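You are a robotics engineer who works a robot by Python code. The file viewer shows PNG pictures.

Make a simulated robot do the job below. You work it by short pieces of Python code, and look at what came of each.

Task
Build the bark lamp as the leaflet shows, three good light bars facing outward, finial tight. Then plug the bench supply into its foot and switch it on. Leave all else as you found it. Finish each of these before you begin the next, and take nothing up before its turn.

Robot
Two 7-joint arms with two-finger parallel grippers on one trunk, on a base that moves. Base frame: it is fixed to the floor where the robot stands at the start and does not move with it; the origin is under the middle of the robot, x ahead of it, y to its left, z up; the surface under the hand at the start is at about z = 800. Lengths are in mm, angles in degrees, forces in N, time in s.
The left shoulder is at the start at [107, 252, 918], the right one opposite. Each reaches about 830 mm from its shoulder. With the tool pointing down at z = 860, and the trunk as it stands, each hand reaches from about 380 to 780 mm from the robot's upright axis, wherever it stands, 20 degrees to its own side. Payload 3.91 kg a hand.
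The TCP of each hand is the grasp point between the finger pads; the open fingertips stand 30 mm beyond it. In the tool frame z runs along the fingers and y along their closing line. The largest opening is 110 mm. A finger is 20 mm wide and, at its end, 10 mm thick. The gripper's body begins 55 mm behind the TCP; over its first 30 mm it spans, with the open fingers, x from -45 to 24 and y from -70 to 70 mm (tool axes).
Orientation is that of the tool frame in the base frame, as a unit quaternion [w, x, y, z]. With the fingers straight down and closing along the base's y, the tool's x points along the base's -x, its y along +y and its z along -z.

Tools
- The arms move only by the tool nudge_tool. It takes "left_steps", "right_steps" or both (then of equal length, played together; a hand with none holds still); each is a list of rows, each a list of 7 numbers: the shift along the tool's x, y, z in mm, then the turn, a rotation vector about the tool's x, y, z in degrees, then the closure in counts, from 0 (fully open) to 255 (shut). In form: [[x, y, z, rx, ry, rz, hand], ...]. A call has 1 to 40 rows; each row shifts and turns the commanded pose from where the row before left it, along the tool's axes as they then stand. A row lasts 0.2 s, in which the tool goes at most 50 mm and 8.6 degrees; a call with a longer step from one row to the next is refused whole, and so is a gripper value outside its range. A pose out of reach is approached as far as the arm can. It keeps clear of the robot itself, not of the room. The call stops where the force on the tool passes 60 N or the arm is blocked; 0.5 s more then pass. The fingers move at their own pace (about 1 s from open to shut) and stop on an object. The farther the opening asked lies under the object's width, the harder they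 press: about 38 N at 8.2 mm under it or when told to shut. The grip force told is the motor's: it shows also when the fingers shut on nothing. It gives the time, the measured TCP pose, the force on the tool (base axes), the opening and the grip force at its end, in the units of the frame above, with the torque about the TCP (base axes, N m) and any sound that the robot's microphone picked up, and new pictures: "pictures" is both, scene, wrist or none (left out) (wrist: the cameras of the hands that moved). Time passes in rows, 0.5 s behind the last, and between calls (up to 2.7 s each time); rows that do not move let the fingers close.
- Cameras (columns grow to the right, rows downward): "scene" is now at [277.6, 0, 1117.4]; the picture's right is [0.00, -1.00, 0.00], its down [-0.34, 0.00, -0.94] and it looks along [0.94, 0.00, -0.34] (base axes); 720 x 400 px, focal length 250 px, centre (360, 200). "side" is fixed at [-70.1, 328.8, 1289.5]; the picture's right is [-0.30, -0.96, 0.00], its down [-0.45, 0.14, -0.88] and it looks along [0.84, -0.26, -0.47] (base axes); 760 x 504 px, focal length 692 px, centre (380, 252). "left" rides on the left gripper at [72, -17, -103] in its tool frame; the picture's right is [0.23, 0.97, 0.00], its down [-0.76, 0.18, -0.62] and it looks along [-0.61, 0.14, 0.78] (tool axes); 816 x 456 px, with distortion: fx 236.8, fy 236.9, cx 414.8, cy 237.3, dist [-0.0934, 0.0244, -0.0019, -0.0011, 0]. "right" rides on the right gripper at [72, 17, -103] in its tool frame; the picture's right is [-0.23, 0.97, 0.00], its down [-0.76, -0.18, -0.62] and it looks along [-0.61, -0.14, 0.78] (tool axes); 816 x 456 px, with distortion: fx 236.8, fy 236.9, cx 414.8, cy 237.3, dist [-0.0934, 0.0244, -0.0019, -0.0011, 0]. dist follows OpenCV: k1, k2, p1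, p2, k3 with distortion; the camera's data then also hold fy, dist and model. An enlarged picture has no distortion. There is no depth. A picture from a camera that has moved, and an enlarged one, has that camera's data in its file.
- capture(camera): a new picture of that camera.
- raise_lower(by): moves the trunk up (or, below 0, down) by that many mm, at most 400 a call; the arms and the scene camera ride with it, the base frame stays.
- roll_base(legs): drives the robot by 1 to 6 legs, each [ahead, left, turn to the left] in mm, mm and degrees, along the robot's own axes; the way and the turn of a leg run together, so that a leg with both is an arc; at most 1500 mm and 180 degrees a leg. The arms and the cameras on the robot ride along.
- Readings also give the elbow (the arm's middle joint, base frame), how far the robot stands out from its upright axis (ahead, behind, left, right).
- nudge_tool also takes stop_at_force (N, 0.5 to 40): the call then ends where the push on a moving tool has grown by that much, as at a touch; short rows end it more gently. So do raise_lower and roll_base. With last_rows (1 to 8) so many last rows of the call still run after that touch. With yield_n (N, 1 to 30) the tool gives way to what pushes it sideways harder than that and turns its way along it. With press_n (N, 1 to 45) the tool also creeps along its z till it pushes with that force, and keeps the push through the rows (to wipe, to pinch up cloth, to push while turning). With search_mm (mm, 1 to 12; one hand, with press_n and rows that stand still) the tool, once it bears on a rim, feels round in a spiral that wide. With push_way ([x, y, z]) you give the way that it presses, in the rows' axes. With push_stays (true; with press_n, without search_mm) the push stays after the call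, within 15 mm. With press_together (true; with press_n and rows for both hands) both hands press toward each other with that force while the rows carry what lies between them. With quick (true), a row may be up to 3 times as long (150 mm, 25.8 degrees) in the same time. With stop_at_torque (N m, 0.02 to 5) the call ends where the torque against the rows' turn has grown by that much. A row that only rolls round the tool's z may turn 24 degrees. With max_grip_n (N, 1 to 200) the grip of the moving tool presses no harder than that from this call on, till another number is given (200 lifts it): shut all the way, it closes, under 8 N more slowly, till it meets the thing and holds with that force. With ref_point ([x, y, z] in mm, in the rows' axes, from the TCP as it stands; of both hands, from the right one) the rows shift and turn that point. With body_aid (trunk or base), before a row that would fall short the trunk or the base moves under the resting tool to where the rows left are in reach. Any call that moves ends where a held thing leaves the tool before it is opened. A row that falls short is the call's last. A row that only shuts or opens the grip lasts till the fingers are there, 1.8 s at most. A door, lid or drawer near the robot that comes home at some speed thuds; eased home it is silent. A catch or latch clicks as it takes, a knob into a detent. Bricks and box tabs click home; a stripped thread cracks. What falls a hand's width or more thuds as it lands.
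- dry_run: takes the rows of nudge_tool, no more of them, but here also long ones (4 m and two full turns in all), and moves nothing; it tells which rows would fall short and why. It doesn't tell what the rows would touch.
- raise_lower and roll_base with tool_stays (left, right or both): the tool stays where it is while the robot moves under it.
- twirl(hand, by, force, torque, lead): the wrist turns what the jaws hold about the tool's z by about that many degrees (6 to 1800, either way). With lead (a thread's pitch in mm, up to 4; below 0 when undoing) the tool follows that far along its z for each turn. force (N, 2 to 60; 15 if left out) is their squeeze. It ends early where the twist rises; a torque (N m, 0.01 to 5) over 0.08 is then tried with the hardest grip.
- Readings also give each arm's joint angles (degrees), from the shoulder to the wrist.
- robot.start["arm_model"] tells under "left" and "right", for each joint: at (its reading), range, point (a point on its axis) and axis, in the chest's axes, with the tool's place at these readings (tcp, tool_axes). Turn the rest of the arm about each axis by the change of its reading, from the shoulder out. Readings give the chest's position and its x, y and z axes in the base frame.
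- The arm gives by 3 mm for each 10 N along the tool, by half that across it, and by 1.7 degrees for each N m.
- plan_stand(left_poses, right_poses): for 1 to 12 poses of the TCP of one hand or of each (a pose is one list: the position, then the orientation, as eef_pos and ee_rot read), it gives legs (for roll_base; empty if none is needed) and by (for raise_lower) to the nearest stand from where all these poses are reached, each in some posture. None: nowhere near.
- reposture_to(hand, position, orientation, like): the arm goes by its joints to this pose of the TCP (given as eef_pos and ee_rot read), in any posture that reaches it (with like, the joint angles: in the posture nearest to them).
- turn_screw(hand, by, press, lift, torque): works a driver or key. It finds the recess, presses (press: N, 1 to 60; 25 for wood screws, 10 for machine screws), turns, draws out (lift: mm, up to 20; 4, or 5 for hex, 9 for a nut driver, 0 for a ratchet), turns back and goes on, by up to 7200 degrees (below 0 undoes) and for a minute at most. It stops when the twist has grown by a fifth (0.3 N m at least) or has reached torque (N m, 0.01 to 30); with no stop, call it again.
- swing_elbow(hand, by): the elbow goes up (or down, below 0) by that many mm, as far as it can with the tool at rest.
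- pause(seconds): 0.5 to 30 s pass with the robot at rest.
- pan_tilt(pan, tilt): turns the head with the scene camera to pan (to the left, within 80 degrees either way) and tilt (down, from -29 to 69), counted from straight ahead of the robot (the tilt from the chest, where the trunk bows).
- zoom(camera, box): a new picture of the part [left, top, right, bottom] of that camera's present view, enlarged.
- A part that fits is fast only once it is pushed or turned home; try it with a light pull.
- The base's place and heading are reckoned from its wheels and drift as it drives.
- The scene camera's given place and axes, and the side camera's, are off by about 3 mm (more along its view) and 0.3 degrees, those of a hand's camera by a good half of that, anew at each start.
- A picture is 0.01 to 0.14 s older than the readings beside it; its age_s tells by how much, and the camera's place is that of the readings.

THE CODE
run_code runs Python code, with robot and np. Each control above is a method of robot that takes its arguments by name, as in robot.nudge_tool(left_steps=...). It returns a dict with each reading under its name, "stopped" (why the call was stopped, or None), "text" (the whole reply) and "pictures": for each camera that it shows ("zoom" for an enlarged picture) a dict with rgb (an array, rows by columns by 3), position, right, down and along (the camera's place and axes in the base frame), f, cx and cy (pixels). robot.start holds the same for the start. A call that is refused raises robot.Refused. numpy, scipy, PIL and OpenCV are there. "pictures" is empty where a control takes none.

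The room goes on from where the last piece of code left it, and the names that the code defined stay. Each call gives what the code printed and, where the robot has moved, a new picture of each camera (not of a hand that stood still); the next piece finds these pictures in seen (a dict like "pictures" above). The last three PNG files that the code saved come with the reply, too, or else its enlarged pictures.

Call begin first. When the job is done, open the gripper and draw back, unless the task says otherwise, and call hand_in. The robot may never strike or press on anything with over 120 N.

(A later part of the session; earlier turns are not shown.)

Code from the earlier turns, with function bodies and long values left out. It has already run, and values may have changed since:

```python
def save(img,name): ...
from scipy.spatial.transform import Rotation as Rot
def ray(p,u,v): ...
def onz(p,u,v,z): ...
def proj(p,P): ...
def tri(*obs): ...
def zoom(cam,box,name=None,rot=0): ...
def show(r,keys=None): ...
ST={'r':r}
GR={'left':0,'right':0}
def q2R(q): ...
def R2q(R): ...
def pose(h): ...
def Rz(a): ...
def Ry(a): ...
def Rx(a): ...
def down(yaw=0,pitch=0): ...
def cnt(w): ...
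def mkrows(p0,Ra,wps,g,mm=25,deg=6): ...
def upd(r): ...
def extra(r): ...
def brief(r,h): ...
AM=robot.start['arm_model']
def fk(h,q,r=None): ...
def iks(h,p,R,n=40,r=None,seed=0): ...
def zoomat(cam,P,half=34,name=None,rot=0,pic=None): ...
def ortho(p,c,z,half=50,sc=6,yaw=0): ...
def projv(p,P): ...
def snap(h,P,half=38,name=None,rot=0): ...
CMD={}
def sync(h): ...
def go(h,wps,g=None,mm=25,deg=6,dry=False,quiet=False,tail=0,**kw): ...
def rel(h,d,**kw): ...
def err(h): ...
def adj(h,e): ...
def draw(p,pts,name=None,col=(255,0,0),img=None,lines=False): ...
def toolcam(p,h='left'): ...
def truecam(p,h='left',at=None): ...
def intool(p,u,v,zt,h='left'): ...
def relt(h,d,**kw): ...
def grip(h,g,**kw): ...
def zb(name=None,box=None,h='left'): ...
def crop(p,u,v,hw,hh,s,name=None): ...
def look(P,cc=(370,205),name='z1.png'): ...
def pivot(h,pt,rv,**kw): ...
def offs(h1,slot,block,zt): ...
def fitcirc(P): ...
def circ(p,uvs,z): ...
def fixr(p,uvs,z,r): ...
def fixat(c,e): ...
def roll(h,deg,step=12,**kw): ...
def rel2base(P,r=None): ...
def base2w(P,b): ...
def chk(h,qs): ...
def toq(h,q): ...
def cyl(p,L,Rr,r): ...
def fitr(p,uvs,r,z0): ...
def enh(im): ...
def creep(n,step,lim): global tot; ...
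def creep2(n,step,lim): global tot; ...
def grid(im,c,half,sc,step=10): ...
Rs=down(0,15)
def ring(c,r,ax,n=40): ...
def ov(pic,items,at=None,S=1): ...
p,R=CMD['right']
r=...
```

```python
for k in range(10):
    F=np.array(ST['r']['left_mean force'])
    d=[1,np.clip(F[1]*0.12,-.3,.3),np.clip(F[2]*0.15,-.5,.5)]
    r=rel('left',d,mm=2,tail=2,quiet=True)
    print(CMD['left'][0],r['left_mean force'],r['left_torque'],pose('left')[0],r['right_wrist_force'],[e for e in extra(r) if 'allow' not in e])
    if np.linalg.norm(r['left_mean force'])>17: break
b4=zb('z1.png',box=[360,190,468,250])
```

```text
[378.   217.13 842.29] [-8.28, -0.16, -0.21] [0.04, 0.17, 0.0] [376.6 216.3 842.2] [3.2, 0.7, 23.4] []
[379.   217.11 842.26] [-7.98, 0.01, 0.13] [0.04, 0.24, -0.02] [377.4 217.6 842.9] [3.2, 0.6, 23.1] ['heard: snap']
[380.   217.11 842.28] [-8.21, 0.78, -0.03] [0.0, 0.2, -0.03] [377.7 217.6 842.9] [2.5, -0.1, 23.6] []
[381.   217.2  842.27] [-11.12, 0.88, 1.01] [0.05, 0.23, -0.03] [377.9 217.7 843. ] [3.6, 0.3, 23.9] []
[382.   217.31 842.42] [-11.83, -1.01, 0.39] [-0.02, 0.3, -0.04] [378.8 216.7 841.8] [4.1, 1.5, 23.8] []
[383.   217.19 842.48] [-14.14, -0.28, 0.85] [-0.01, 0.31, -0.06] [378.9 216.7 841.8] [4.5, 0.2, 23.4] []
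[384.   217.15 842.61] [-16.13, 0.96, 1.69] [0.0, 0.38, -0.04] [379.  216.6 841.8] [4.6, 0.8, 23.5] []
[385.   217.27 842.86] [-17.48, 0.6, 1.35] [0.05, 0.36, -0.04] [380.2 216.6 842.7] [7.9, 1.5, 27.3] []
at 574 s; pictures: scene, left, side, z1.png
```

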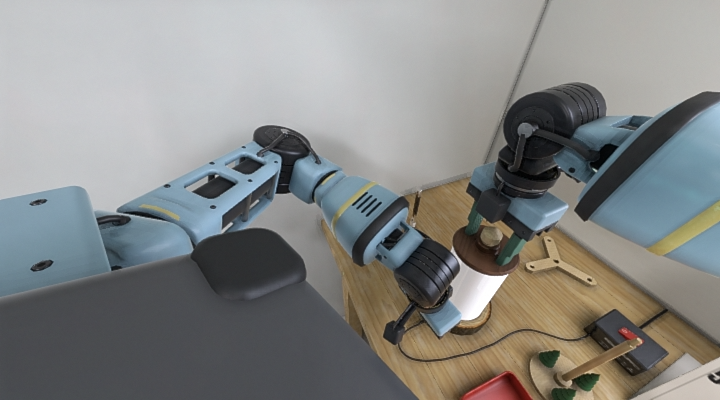

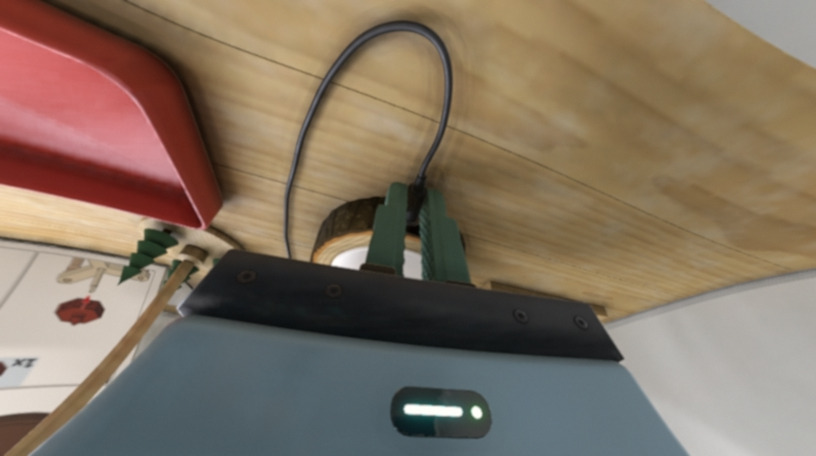

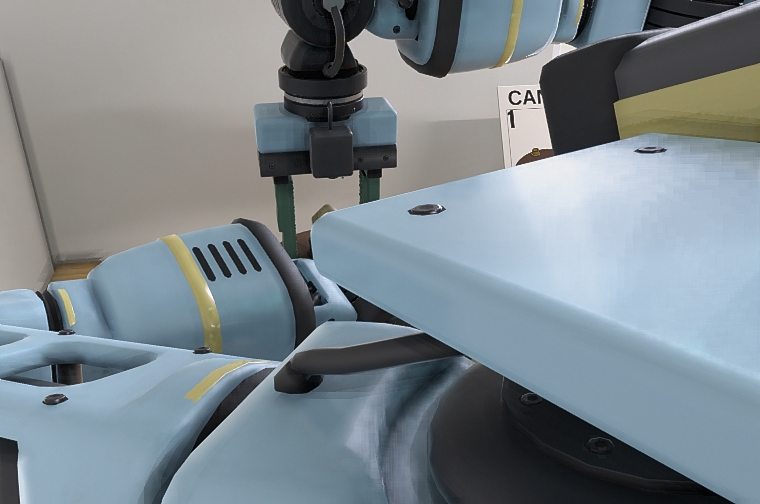

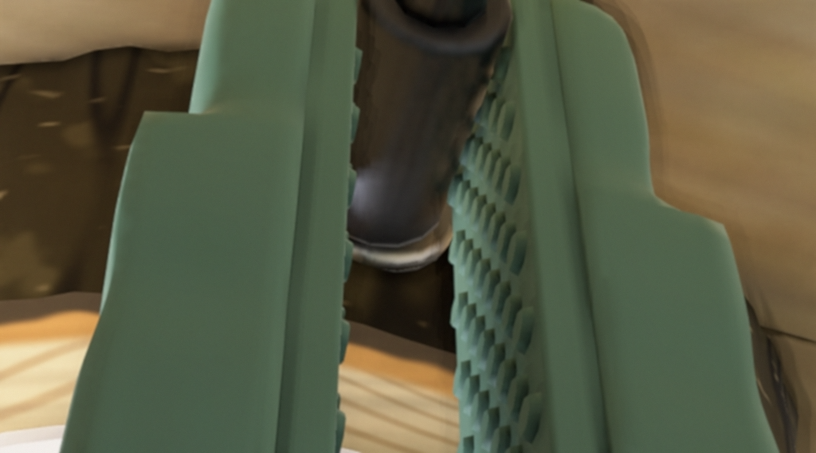

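```python
r=rel('left',[-6,0,-0.5],mm=2,tail=2,quiet=True); print(CMD['left'][0],r['left_mean force'],pose('left')[0],[e for e in extra(r) if 'allow' not in e])
for k in range(8):
    r=rel('left',[-1,0,0],mm=2,tail=2,quiet=True)
    print(CMD['left'][0],r['left_mean force'],pose('left')[0],r['right_wrist_force'],[e for e in extra(r) if 'allow' not in e])
    if r['left_mean force'][0]>2.0: break
b5=zb('z1.png',box=[360,190,468,250])
```

```text
[379.   217.27 842.36] [-4.53, 0.0, -0.36] [380.  216.6 842.3] []
[378.   217.27 842.36] [-2.18, 0.23, -1.23] [379.9 216.5 842.3] [3.8, -0.8, 26.0] []
[377.   217.27 842.36] [-0.15, -0.62, -2.61] [379.8 216.6 842.2] [3.0, -1.0, 26.3] []
[376.   217.27 842.36] [2.01, -2.55, -2.74] [379.7 216.6 842.2] [3.5, -0.1, 26.6] []
at 578 s; pictures: scene, side, z1.png
```

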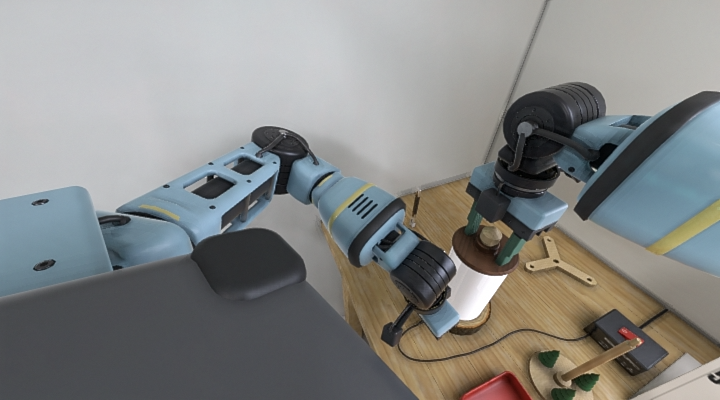

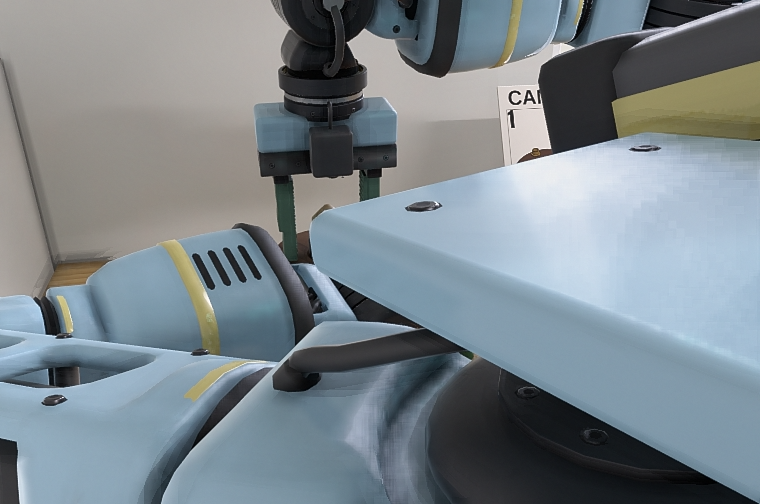

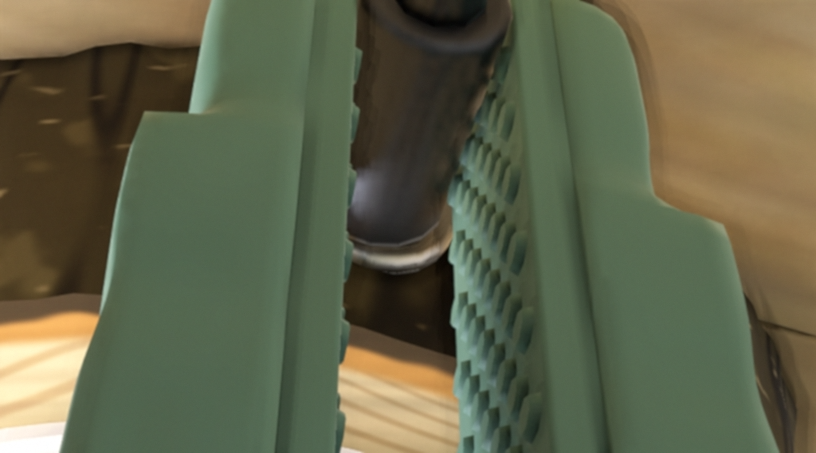

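```python
r=rel('left',[4,-0.1,-0.3],mm=1,tail=2); 
r=rel('left',[-2,0,0],mm=1,tail=1,quiet=True); print(r['left_wrist_force'])
r=grip('left',cnt(26))
r=rel('left',[-8,0,14],mm=4)
r=rel('left',[-18,0,30],mm=10)
c1=zb('z1.png',box=[340,165,480,245])
r=upd(robot.nudge_tool(right_steps=[[0,0,0,0,0,0,GR['right']]]*8,press_n=1.5)); brief(r,'right'); sync('right')
r=rel('right',[0,0,8],mm=2)
r=rel('right',[0,0,60],mm=15)
```

```text
left t 579.2 pos [379.9 216.6 842.3] z-axis [ 0.26 -0.   -0.97] yaw -0.1 F [-4.0, -1.0, -0.8] T [-0.04, 0.09, -0.08] w 10.7 gf 37.9
   q [103.6, 38.5, -102.9, 124.3, 56.3, -74.9, 77.3] elbow [220.9, 495.8, 1094.8] stopped None ["left joints allow a turn about the tool's z of: [270.0, -140.0]"]
[-2.4, -1.1, -2.2]
left t 580.9 pos [380.5 216.4 842.9] z-axis [ 0.26 -0.   -0.96] yaw -0.0 F [-0.9, 0.9, 0.2] T [0.01, 0.02, 0.0] w 26.0 gf 0.1
   q [103.6, 38.5, -102.9, 124.4, 56.1, -75.1, 77.5] elbow [220.6, 499.8, 1092.8] stopped None ["left joints allow a turn about the tool's z of: [270.0, -140.0]"]
left t 582.2 pos [372.3 217.1 856.3] z-axis [ 0.26 -0.   -0.96] yaw -0.0 F [0.1, -0.6, 0.6] T [0.02, 0.0, 0.0] w 26.0 gf 0.1
   q [104.6, 39.5, -102.0, 127.1, 57.3, -76.7, 78.3] elbow [217.6, 503.3, 1099.2] stopped None ["left joints allow a turn about the tool's z of: [270.0, -130.0]"]
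left t 583.5 pos [353.4 216.2 886.5] z-axis [ 0.26 -0.   -0.96] yaw -0.0 F [0.2, -0.1, 0.2] T [0.03, 0.02, -0.01] w 26.0 gf 0.1
   q [107.7, 41.1, -100.7, 132.5, 60.5, -79.5, 80.6] elbow [211.1, 509.4, 1117.3] stopped None ["left joints allow a turn about the tool's z of: [280.0, -120.0]"]
right t 585.4 pos [ 464.2  213.8 1033.1] z-axis [ 0.    0.01 -1.  ] yaw 174.6 F [0.6, 0.2, 0.6] T [-0.05, -0.01, -0.02] w 58.0 gf 0.0
   q [122.2, -5.5, -87.9, 69.2, -83.9, 93.2, 95.0] elbow [431.9, -95.5, 1199.5] stopped None ["right joints allow a turn about the tool's z of: [80.0, -260.0]"]
right t 586.4 pos [ 465.6  213.  1042.5] z-axis [ 0.    0.01 -1.  ] yaw 174.6 F [0.5, 0.5, 0.1] T [0.0, -0.02, 0.01] w 58.0 gf 0.0
   q [122.8, -5.6, -87.4, 68.6, -83.5, 93.8, 94.8] elbow [432.0, -96.7, 1202.4] stopped None ["right joints allow a turn about the tool's z of: [80.0, -260.0]"]
right t 587.7 pos [ 465.2  212.7 1100.5] z-axis [ 0.    0.01 -1.  ] yaw 174.6 F [0.1, 0.4, 0.5] T [0.03, -0.02, -0.04] w 58.0 gf 0.0
   q [128.1, -6.7, -83.8, 64.7, -80.1, 98.8, 93.1] elbow [424.2, -87.8, 1235.1] stopped None ["right joints allow a turn about the tool's z of: [80.0, -260.0]"]
at 588 s; pictures: scene, right, left, side, z1.png
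```

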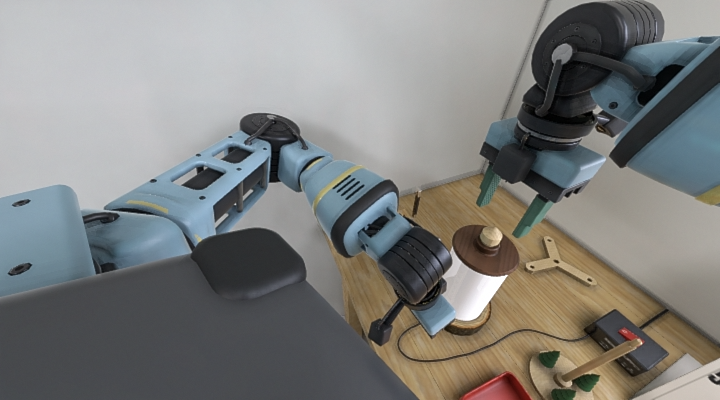

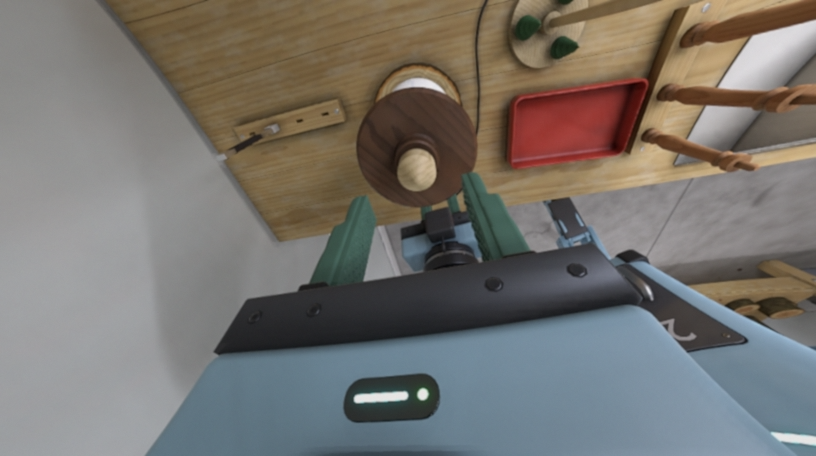

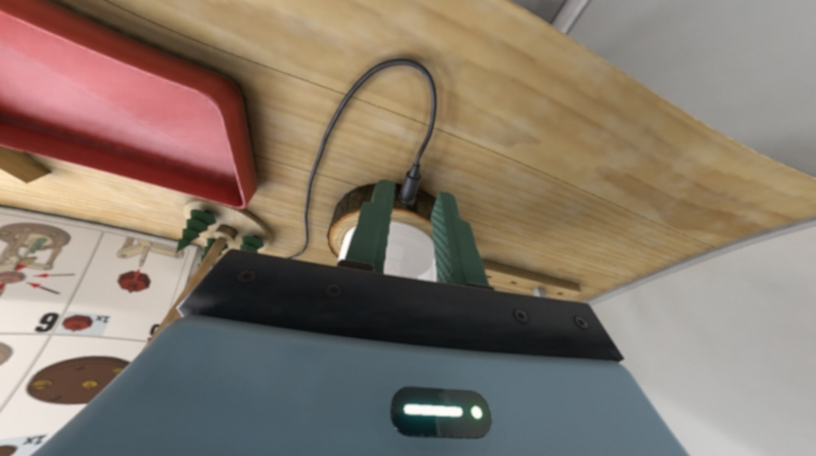

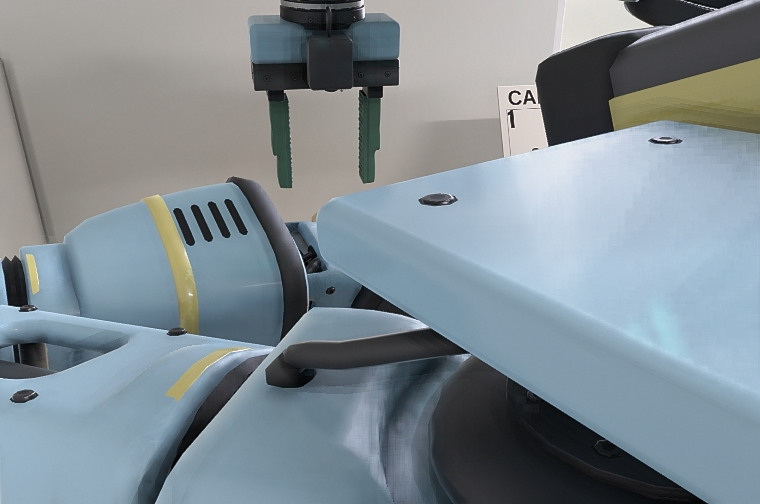

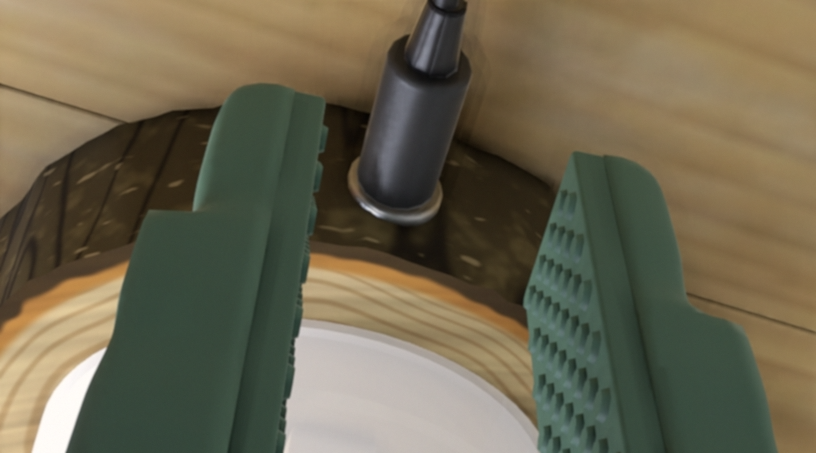

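```python
r=go('left',[((330,205,930),None)],mm=15)
r=go('right',[((490,170,1140),None),((560,70,1160),None)],dry=True)
r=upd(robot.pan_tilt(pan=-8,tilt=25))
s1=r['pictures']['scene']
print(s1['position'],s1['along'])
```

```text
left t 589.5 pos [331.  205.4 930.6] z-axis [ 0.26 -0.   -0.97] yaw -0.0 F [-0.4, -0.2, 0.1] T [0.01, -0.02, 0.0] w 26.0 gf 0.0
   q [111.5, 40.5, -96.2, 138.5, 67.0, -84.8, 85.0] elbow [224.1, 507.6, 1135.2] stopped None ["left joints allow a turn about the tool's z of: [280.0, -90.0]"]
every row is in reach
[ 205.1   29.9 1364.6] [ 0.9   0.11 -0.42]
at 591 s; pictures: scene, left, side
```

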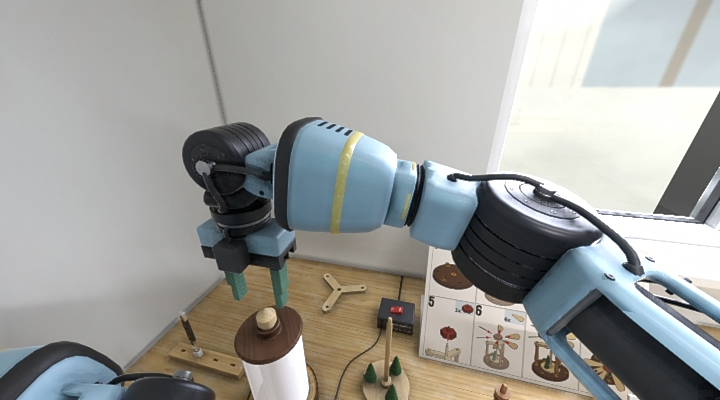

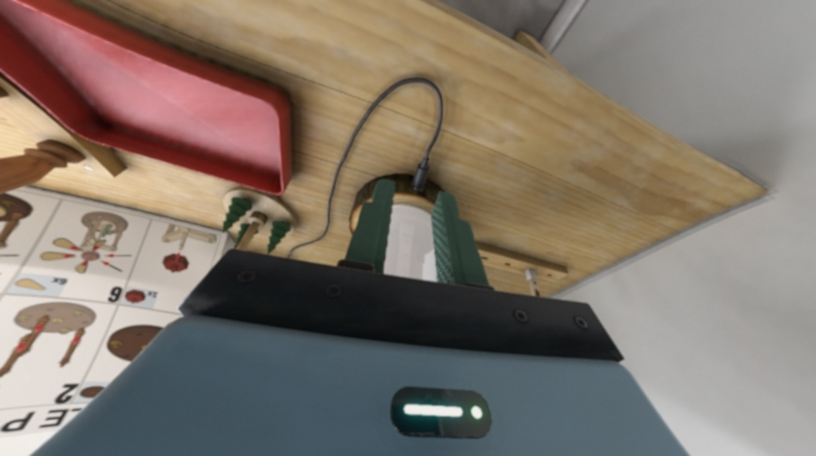

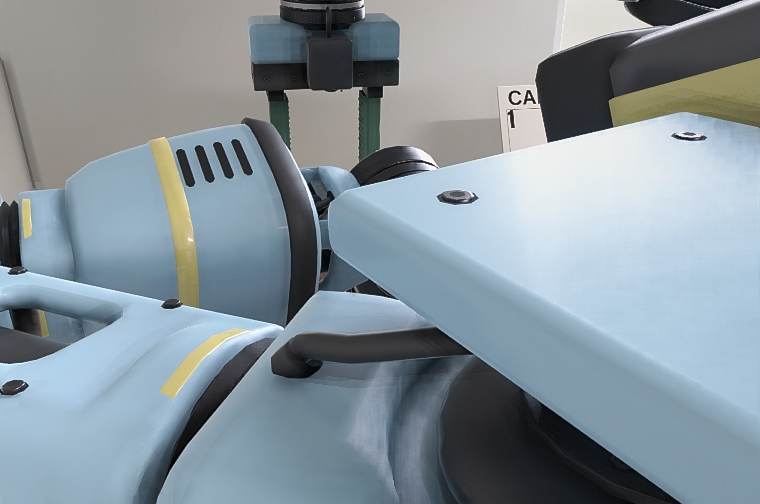

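```python
zs=zoom('scene',[366,290,438,330],'z1.png')
zs2=zoom('scene',[330,240,546,360],'z2.png')
print(onz(s1,397,309,843),onz(s1,419,355,800),onz(s1,389,318,995))
for h in ('right','left'):
    m=AM[h]; print(h,m['range'])
    print(fk(h,ST['r'][h+'_joint angles'])[2].round(0))
```

```text
[672.31 -10.51 843.  ] [586.7  -61.73 800.  ] [515.28  15.4  995.  ]
right [[-66.0, 170.0], [-23.0, 147.0], [-147.0, 147.0], [2.0, 144.0], [-164.0, 164.0], [-115.0, 115.0], [-172.0, 172.0]]
[[ 114. -168. 1156.]
 [ 132. -236. 1156.]
 [ 222. -200. 1179.]
 [ 422.  -89. 1234.]
 [ 455.    5. 1256.]
 [ 463.  211. 1291.]
 [ 463.  212. 1236.]]
left [[-66.0, 170.0], [-23.0, 147.0], [-147.0, 147.0], [2.0, 144.0], [-164.0, 164.0], [-115.0, 115.0], [-172.0, 172.0]]
[[  22.  184. 1156.]
 [   4.  252. 1156.]
 [  61.  333. 1152.]
 [ 218.  507. 1137.]
 [ 259.  413. 1127.]
 [ 281.  206. 1114.]
 [ 296.  206. 1060.]]
at 591 s; pictures: z1.png, z2.png
```

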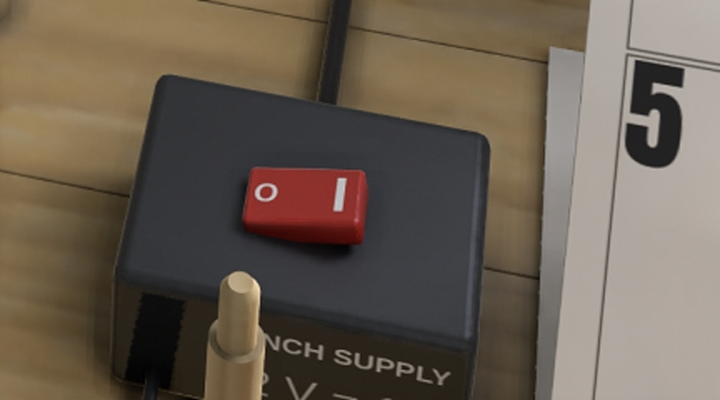

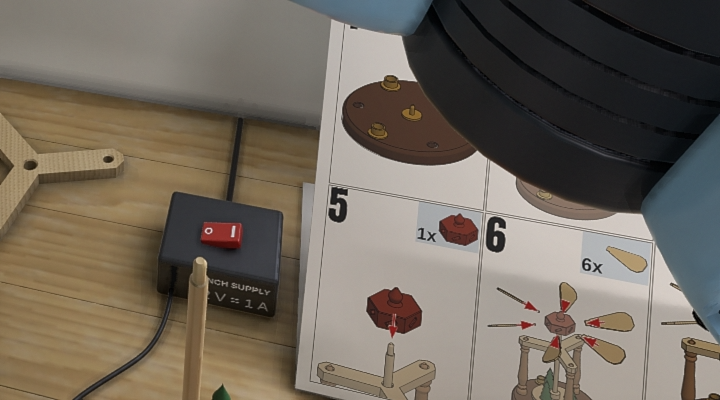

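```python
sd=robot.capture(camera='side')['pictures']['side']
A=onz(zs2,296,390,800); print('bottom-left',A)
# left edge plane in the scene view, cut with the side ray of the top corner
o1,d1=ray(zs2,296,390); o2,d2=ray(zs2,331,20); n=np.cross(d1,d2)
o,d=ray(sd,498,86); B=o+d*((o1-o)@n)/(d@n); print('top-left',B)
for nm,uv in dict(I=(341,195),O=(266,192),c1=(249,167),c2=(368,171),c3=(363,228),c4=(243,220)).items(): print(nm,onz(zs,*uv,843.5))
def Rlean(a,b,yaw=270):
    return Rot.from_euler('x',-b,degrees=True).as_matrix()@Rot.from_euler('y',-a,degrees=True).as_matrix()@down(yaw,0)
def segd(p,q,P):
    P=np.atleast_2d(P); t=np.clip((P-p)@(q-p)/((q-p)@(q-p)),0,1); return np.linalg.norm(P-(p+np.outer(t,q-p)),axis=1).min()
OB={'stick':np.array([[516,15,z] for z in range(850,996,10)]+[[516,15,995]]),
    'leaf':np.array([A+(B-A)*s+np.array([-0.1,-1,0])*t for s in np.linspace(0,1,28) for t in range(0,300,10)]),
    'bark':np.array([[393,-235-t,1064] for t in range(0,200,10)]),
    'lamp':np.array([[465+53*np.cos(t),214+53*np.sin(t),z] for t in np.linspace(0,6.28,24) for z in(900,950,1003)]+[[465,214,1050]])}
def clear(h,q,r=None):
    p,R,c=fk(h,q,r); out={}
    for k,P in OB.items():
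        L=(P-p)@R; box=np.linalg.norm(np.maximum(0,np.maximum(np.array([-60,-72,-130])-L,L-np.array([30,72,-55]))),axis=1).min()
        camb=np.linalg.norm(np.maximum(0,np.maximum(np.array([0,-45,-130])-L,L-np.array([100,45,-80]))),axis=1).min()
        out[k]=[round(segd(c[1],c[3],P)-70),round(segd(c[3],c[5],P)-62),round(segd(c[5],p-R[:,2]*110,P)-55),round(box),round(camb)]
    return out
for a,b in [(0,20),(10,20),(15,25),(10,30),(20,35)]:
    R=Rlean(a,b); tip=np.array([672,-19,842]); p=tip-R@[9,0,30]
    S=iks('right',p,R,n=12)
    print(a,b,'tcp',p,R[:,2].round(2),len(S))
    for q,e in S[-2:]: print('   ',q.round(0),e.round(0),clear('right',q))
```

```text
bottom-left [581.98 -60.83 800.  ]
top-left [ 731.59  -78.31 1063.04]
I [671.21 -18.27 843.5 ]
O [669.94   0.66 843.5 ]
c1 [677.34   5.   843.5 ]
c2 [679.61 -25.38 843.5 ]
c3 [661.67 -23.46 843.5 ]
c4 [660.61   6.42 843.5 ]
0 20 tcp [672.   -17.2  873.27] [ 0.   -0.34 -0.94] 5
    [ 115.    5. -119.   42.  -81.   86.  -39.] [ 455. -153. 1141.] {'stick': [160, 62, 101, 84, 111], 'leaf': [201, 62, 38, 16, 81], 'bark': [33, 66, 333, 295, 357], 'lamp': [273, 155, 164, 156, 134]}
    [ 122.   -2. -146.   42.  -54.   77.  -43.] [ 447. -126. 1172.] {'stick': [166, 66, 101, 84, 111], 'leaf': [226, 66, 38, 16, 81], 'bark': [64, 101, 333, 295, 357], 'lamp': [263, 154, 164, 156, 134]}
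10 20 tcp [666.79 -17.35 872.84] [ 0.17 -0.34 -0.93] 8
    [ 118.   10. -121.   59.  -90.   79.  -27.] [ 462. -183. 1161.] {'stick': [195, 52, 72, 57, 84], 'leaf': [203, 77, 41, 16, 80], 'bark': [34, 68, 314, 277, 340], 'lamp': [309, 128, 135, 145, 113]}
    [ 124.    5. -135.   59.  -76.   71.  -28.] [ 456. -162. 1190.] {'stick': [200, 55, 72, 57, 84], 'leaf': [224, 80, 41, 16, 80], 'bark': [61, 97, 314, 277, 340], 'lamp': [303, 128, 135, 145, 113]}
15 25 tcp [664.24 -14.91 872.07] [ 0.26 -0.41 -0.88] 6
    [  93.   11.  -70.   62. -142.  105.  -37.] [ 442. -193. 1040.] {'stick': [155, 9, 59, 45, 74], 'leaf': [159, 84, 52, 25, 89], 'bark': [-35, 7, 315, 279, 343], 'lamp': [287, 102, 109, 131, 101]}
    [  94.   12.  -74.   62.   41. -104.  145.] [ 445. -195. 1048.] {'stick': [158, 11, 59, 45, 74], 'leaf': [160, 84, 52, 25, 89], 'bark': [-37, 6, 315, 279, 343], 'lamp': [289, 102, 109, 131, 101]}
10 30 tcp [666.79 -12.02 872.09] [ 0.17 -0.49 -0.85] 6
    [  91.    4.  -61.   50. -153.  110.  -45.] [ 431. -152. 1033.] {'stick': [122, -2, 77, 57, 89], 'leaf': [169, 87, 60, 34, 97], 'bark': [0, 34, 333, 296, 360], 'lamp': [246, 102, 110, 126, 106]}
    [  97.    6.  -76.   49.   43. -106.  141.] [ 442. -159. 1060.] {'stick': [130, 9, 78, 57, 90], 'leaf': [171, 87, 61, 34, 97], 'bark': [-6, 29, 334, 296, 360], 'lamp': [256, 103, 110, 126, 106]}
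20 35 tcp [661.74 -10.2  870.25] [ 0.34 -0.54 -0.77] 6
    [  91.    7.  -72.   59. -153.  109.  -39.] [ 434. -170. 1031.] {'stick': [135, -23, 55, 34, 69], 'leaf': [163, 100, 70, 45, 103], 'bark': [-14, 22, 327, 290, 355], 'lamp': [263, 65, 72, 115, 84]}
    [  92.    7.  -73.   59. -152.  109.  -39.] [ 435. -170. 1034.] {'stick': [136, -22, 55, 34, 69], 'leaf': [163, 100, 70, 45, 103], 'bark': [-15, 21, 327, 290, 355], 'lamp': [264, 65, 72, 115, 84]}
at 591 s; pictures: none, as the robot has not moved
```

```python
Rw=Rlean(10,26)
W=[((480,200,1130),down(185,0)),((590,120,1130),down(240,0)),((630,90,1080),Rlean(5,10)),((650,60,1000),Rlean(8,20)),((662,25,930),Rw),((667,-14,875),Rw)]
go('right',W,dry=True)
for w in W[:3]:
    r=go('right',[w],mm=20,deg=6,g=255 if w is W[2] else None,max_grip_n=15); print(clear('right',r['right_joint angles']))
    if r['stopped']: break
```

```text
every row is in reach
right t 592.0 pos [ 481.8  198.5 1129.6] z-axis [ 0.    0.01 -1.  ] yaw -175.1 F [0.3, -0.4, -0.4] T [0.01, 0.01, -0.02] w 58.0 gf 0.1
   q [130.2, -5.8, -82.2, 61.5, -79.3, 102.3, 79.3] elbow [420.8, -94.3, 1248.1] stopped None ["right joints allow a turn about the tool's z of: [90.0, -250.0]"]
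{'stick': [221, 222, 253, 221, 257], 'leaf': [288, 296, 358, 322, 318], 'bark': [120, 170, 421, 378, 425], 'lamp': [286, 203, 135, 134, 160]}
right t 594.3 pos [ 591.4  117.4 1129.5] z-axis [-0.  0. -1.] yaw -120.2 F [0.5, -0.6, 0.1] T [0.0, -0.02, 0.0] w 58.0 gf 0.1
   q [128.4, 2.2, -82.3, 51.4, -84.3, 104.9, 5.6] elbow [440.3, -139.4, 1238.8] stopped None ["right joints allow a turn about the tool's z of: [170.0, -170.0]"]
{'stick': [227, 218, 221, 201, 249], 'leaf': [263, 251, 245, 196, 250], 'bark': [100, 143, 387, 366, 430], 'lamp': [311, 246, 191, 159, 194]}
right t 596.0 pos [ 631.3   90.3 1078. ] z-axis [ 0.09 -0.17 -0.98] yaw -89.3 F [-0.2, 0.1, -0.2] T [-0.01, -0.01, 0.0] w 30.1 gf 0.1
   q [125.7, 0.9, -89.5, 47.2, -91.8, 104.1, -30.7] elbow [442.0, -130.6, 1218.9] stopped None ["right joints allow a turn about the tool's z of: [200.0, -140.0]"]
{'stick': [207, 184, 182, 149, 192], 'leaf': [253, 218, 196, 152, 217], 'bark': [91, 132, 375, 326, 396], 'lamp': [293, 212, 172, 137, 142]}
at 596 s; pictures: scene, right, side
```

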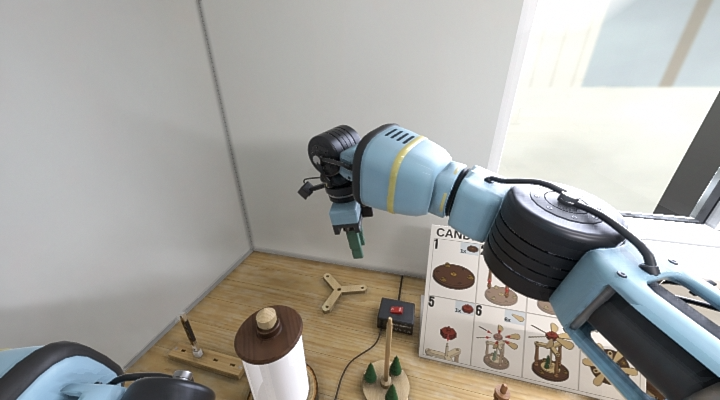

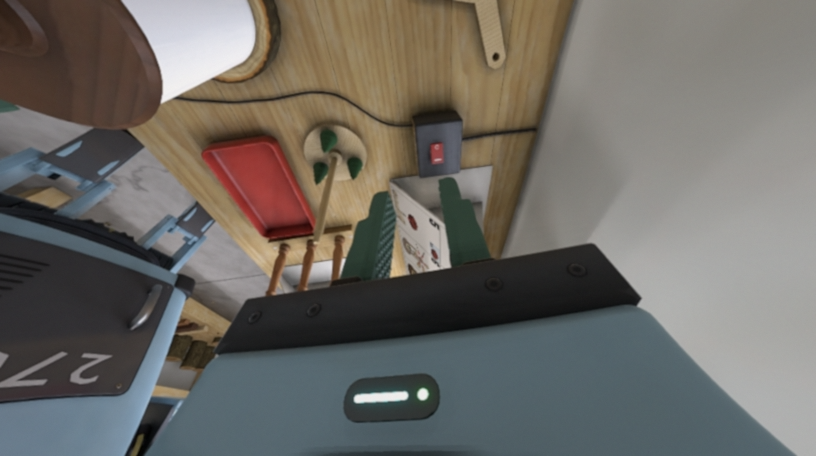

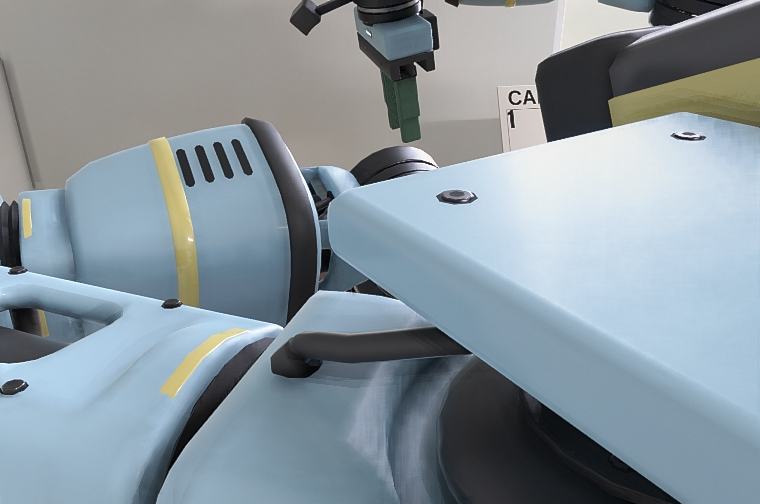

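```python
def zr(P,hw=40,name=None):
    u,v=projv(truecam(robot.capture(camera='right')['pictures']['right'],h='right'),P)[0]
    q=zb(name,box=[round(u-hw*1.8),round(v-hw),round(u+hw*1.8),round(v+hw)],h='right'); return q
k1=zr([670,-10,843],38,'k1.png')
r=go('right',[W[3]],mm=15,deg=5,tail=2); print(clear('right',r['right_joint angles']),err('right'))
k2=zr([670,-10,843],38,'k2.png')
```

```text
right t 599.0 pos [ 650.6   60.1 1000.7] z-axis [ 0.14 -0.34 -0.93] yaw -87.3 F [1.1, 0.6, -0.9] T [0.0, 0.0, 0.0] w 0.0 gf 23.1
   q [119.9, 1.2, -97.2, 47.9, -98.4, 101.2, -31.9] elbow [450.8, -132.8, 1183.8] stopped None ["right joints allow a turn about the tool's z of: [200.0, -140.0]"]
{'stick': [176, 124, 124, 84, 127], 'leaf': [230, 172, 148, 107, 174], 'bark': [68, 105, 357, 310, 378], 'lamp': [272, 154, 127, 103, 86]} [ 0.6   0.1   0.7   0.09 -0.08 -0.07]
at 599 s; pictures: scene, right, side, k1.png, k2.png
```

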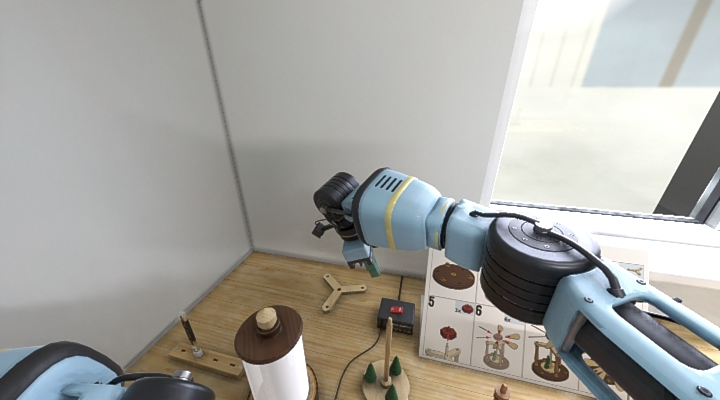

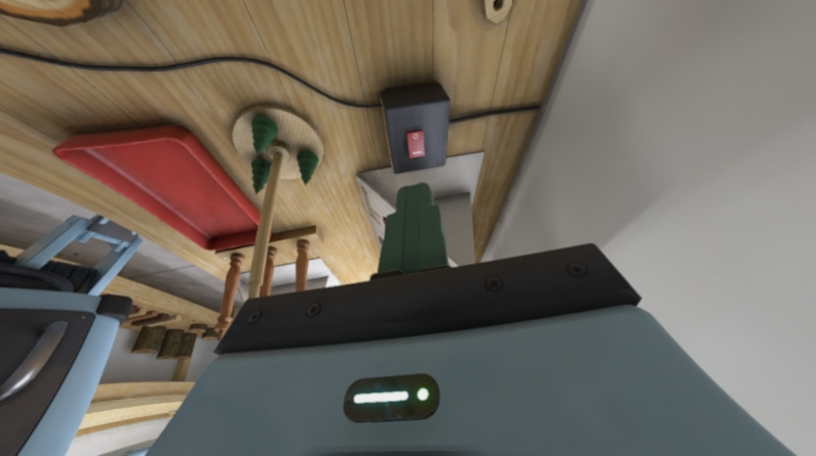

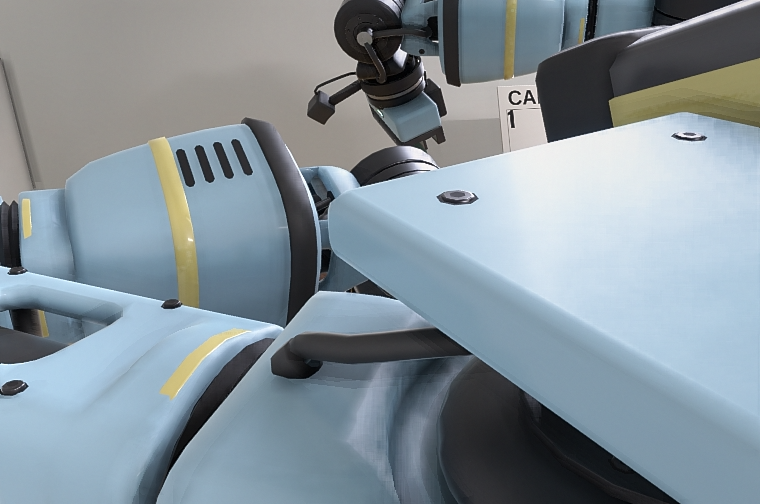

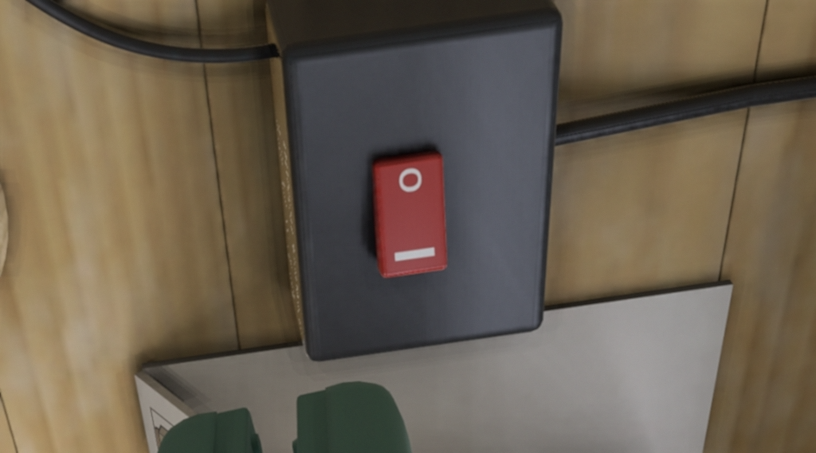

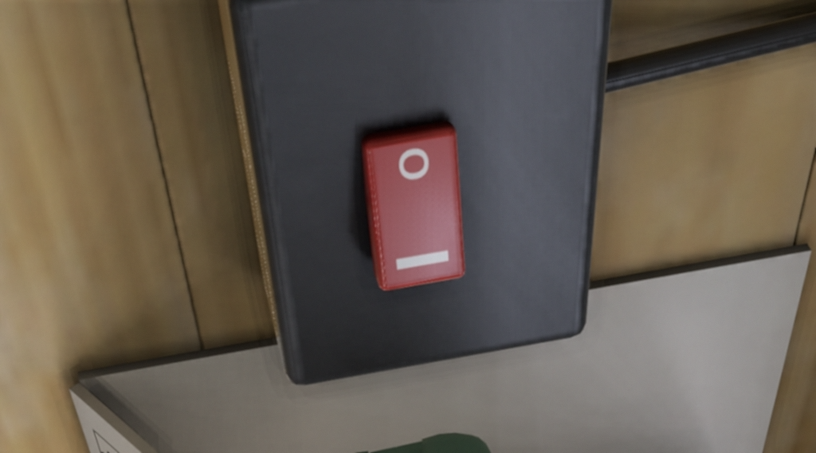

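```python
T1=truecam(k1,'right',k1['cmd']); T2=truecam(k2,'right',k2['cmd'])
PI=tri((T1,414.5,254),(T2,422.5,260),(zs,341,195)); PO=tri((T1,410,180),(T2,413.5,164),(zs,266,192)); print(PI,PO)
print(tri((T1,414.5,254),(T2,422.5,260)))
print('leaflet foot corner',tri((T1,137,376),(T2,72,389)),'base far',tri((T1,732,285),(T2,809,249)))
r=go('right',[((662,15,925),Rw)],mm=12,deg=4,tail=2); print(clear('right',r['right_joint angles']),err('right'))
k3=zr(PI[0],38,'k2.png')
zz=zoom('scene',[300,200,516,340],'z2.png')
```

```text
(array([672.14, -17.94, 842.14]), [1.17, 0.79, 0.5]) (array([674.48,   0.94, 837.84]), [1.12, 0.66, 0.7])
(array([670.91,  -9.51, 853.95]), [0.17, 0.17])
leaflet foot corner (array([584.92, -51.45, 811.39]), [0.16, 0.16]) base far (array([774.83, -80.14, 802.16]), [0.3, 0.3])
right t 601.1 pos [661.2  14.7 924.3] z-axis [ 0.17 -0.42 -0.89] yaw -85.6 F [-0.5, -0.2, -1.4] T [-0.01, -0.01, 0.0] w 0.0 gf 23.4
   q [114.2, 5.5, -102.9, 52.4, -103.7, 96.8, -30.8] elbow [455.9, -153.5, 1148.8] stopped None ["right joints allow a turn about the tool's z of: [220.0, -140.0]"]
{'stick': [165, 66, 82, 60, 92], 'leaf': [203, 122, 91, 61, 125], 'bark': [35, 69, 335, 294, 359], 'lamp': [277, 112, 118, 108, 90]} [-0.8  -0.3  -0.7   0.49  0.11  0.04]
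at 601 s; pictures: scene, right, side, k2.png, z2.png
```

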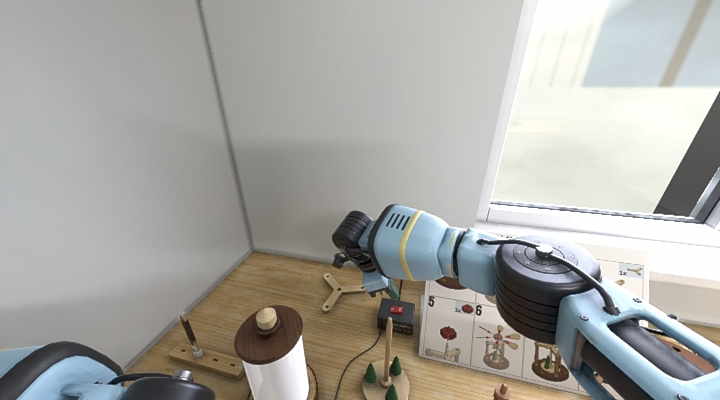

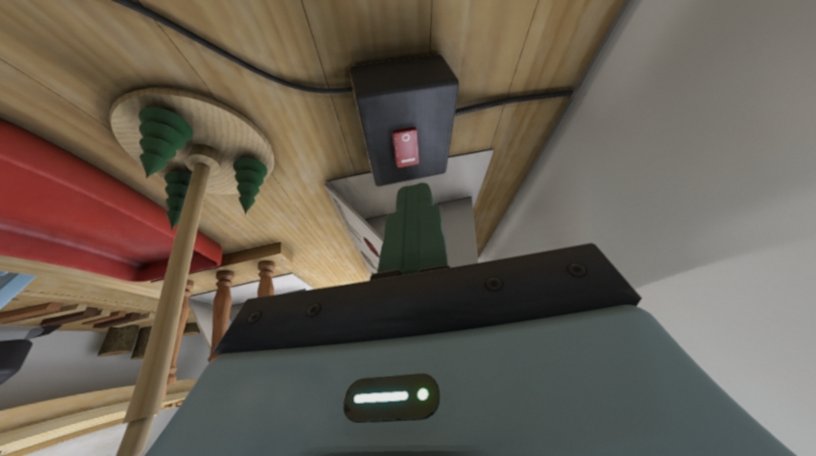

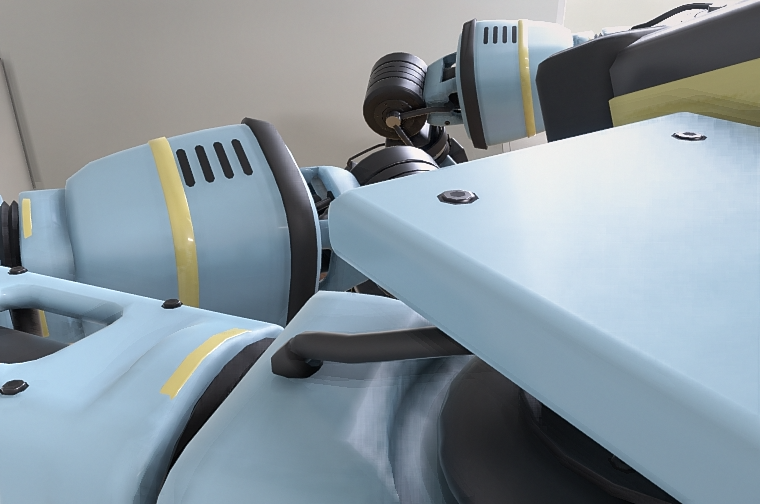

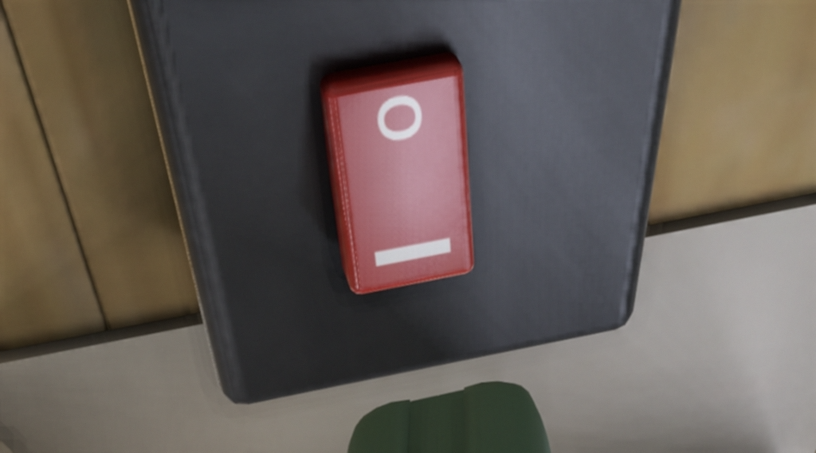

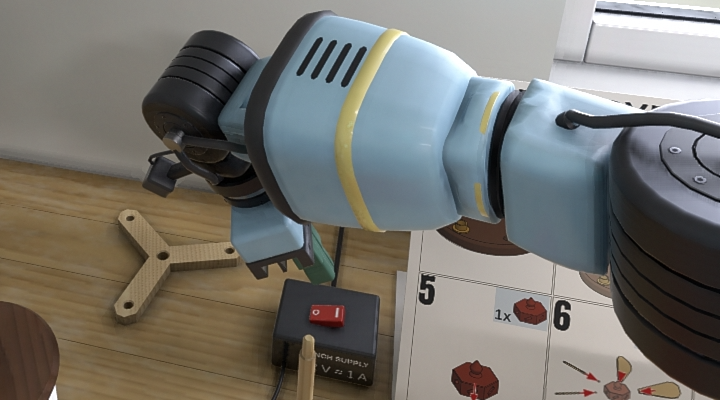

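```python
r=upd(robot.swing_elbow(hand='right',by=50)); brief(r,'right'); print(clear('right',r['right_joint angles']),err('right'))
T3=truecam(k3,'right',k3['cmd'])
PI=tri((T1,414.5,254),(T2,422.5,260),(T3,413,252),(zs,341,195)); print(PI, tri((T1,414.5,254),(T2,422.5,260),(T3,413,252)))
print(onz(T3,413,252,843),onz(T3,400,118,839))
tt=toolcam(k3,'right')
o,d=ray(tt,440,393); print('tip edge',o+d*(30-o[2])/d[2])
```

```text
right t 602.4 pos [661.2  14.8 924.5] z-axis [ 0.17 -0.42 -0.89] yaw -85.7 F [0.1, -0.4, 0.2] T [-0.01, 0.02, 0.0] w 0.0 gf 22.9
   q [124.4, 0.2, -129.0, 52.0, -78.6, 84.0, -30.7] elbow [448.5, -130.4, 1193.7] stopped None []
{'stick': [187, 79, 82, 60, 92], 'leaf': [237, 130, 90, 60, 124], 'bark': [75, 113, 334, 294, 358], 'lamp': [280, 112, 118, 109, 91]} [-0.8  -0.2  -0.5   0.48  0.27  0.  ]
(array([671.83, -17.88, 843.38]), [1.79, 0.18, 1.57, 0.58]) (array([670.99,  -9.76, 853.58]), [0.13, 0.22, 0.09])
[671.97 -20.5  843.  ] [674.39  -0.55 839.  ]
tip edge [ 9.55  0.12 30.  ]
at 602 s; pictures: scene, side
```

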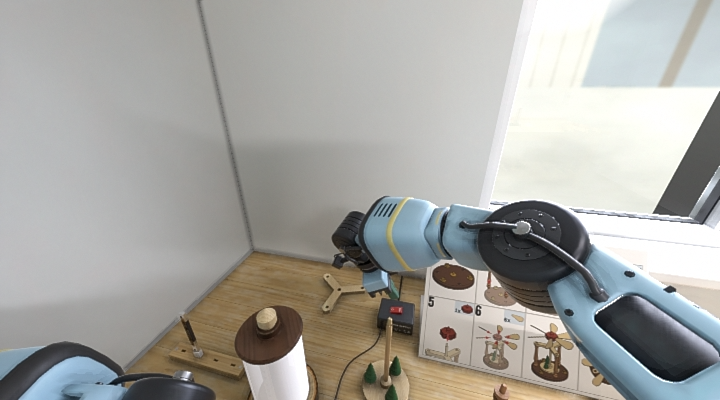

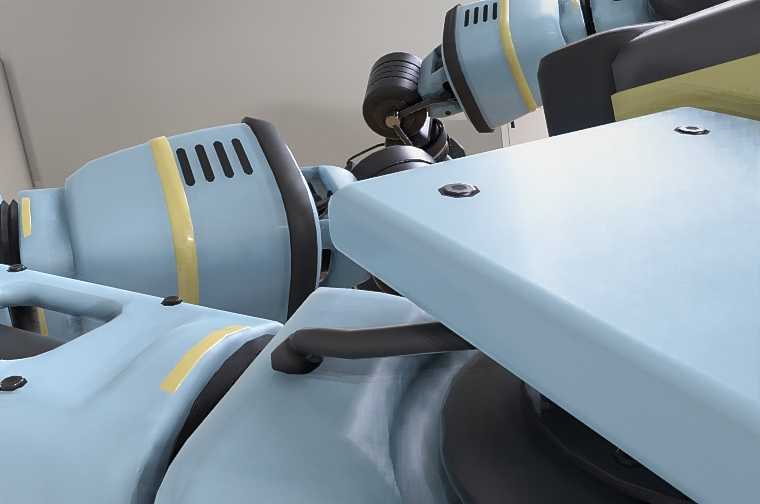

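```python
E=np.array([9.5,0,30.])
def tipat(P): return (np.array(P,float)-Rw@E,Rw)
r=go('right',[tipat([671.5,-15,866])],mm=6,tail=2,stop_at_force=4); print(clear('right',r['right_joint angles']),err('right'))
k4=zr([671,-14,848],38,'k2.png')
zz=zoom('scene',[366,282,438,322],'z2.png')
```

```text
right t 604.5 pos [667.9  -9.  896.5] z-axis [ 0.17 -0.42 -0.89] yaw -85.6 F [0.6, 0.2, -0.6] T [0.04, 0.0, 0.01] w 0.0 gf 22.9
   q [121.0, 5.2, -124.5, 55.3, -86.1, 83.7, -29.2] elbow [457.7, -157.8, 1173.6] stopped None ["right joints allow a turn about the tool's z of: [200.0, -140.0]"]
{'stick': [187, 60, 77, 59, 88], 'leaf': [217, 99, 59, 32, 96], 'bark': [52, 87, 323, 285, 348], 'lamp': [293, 119, 126, 132, 106]} [ 1.61  1.59 -0.22  0.49  0.11  0.04]
at 605 s; pictures: scene, right, side, k2.png, z2.png
```

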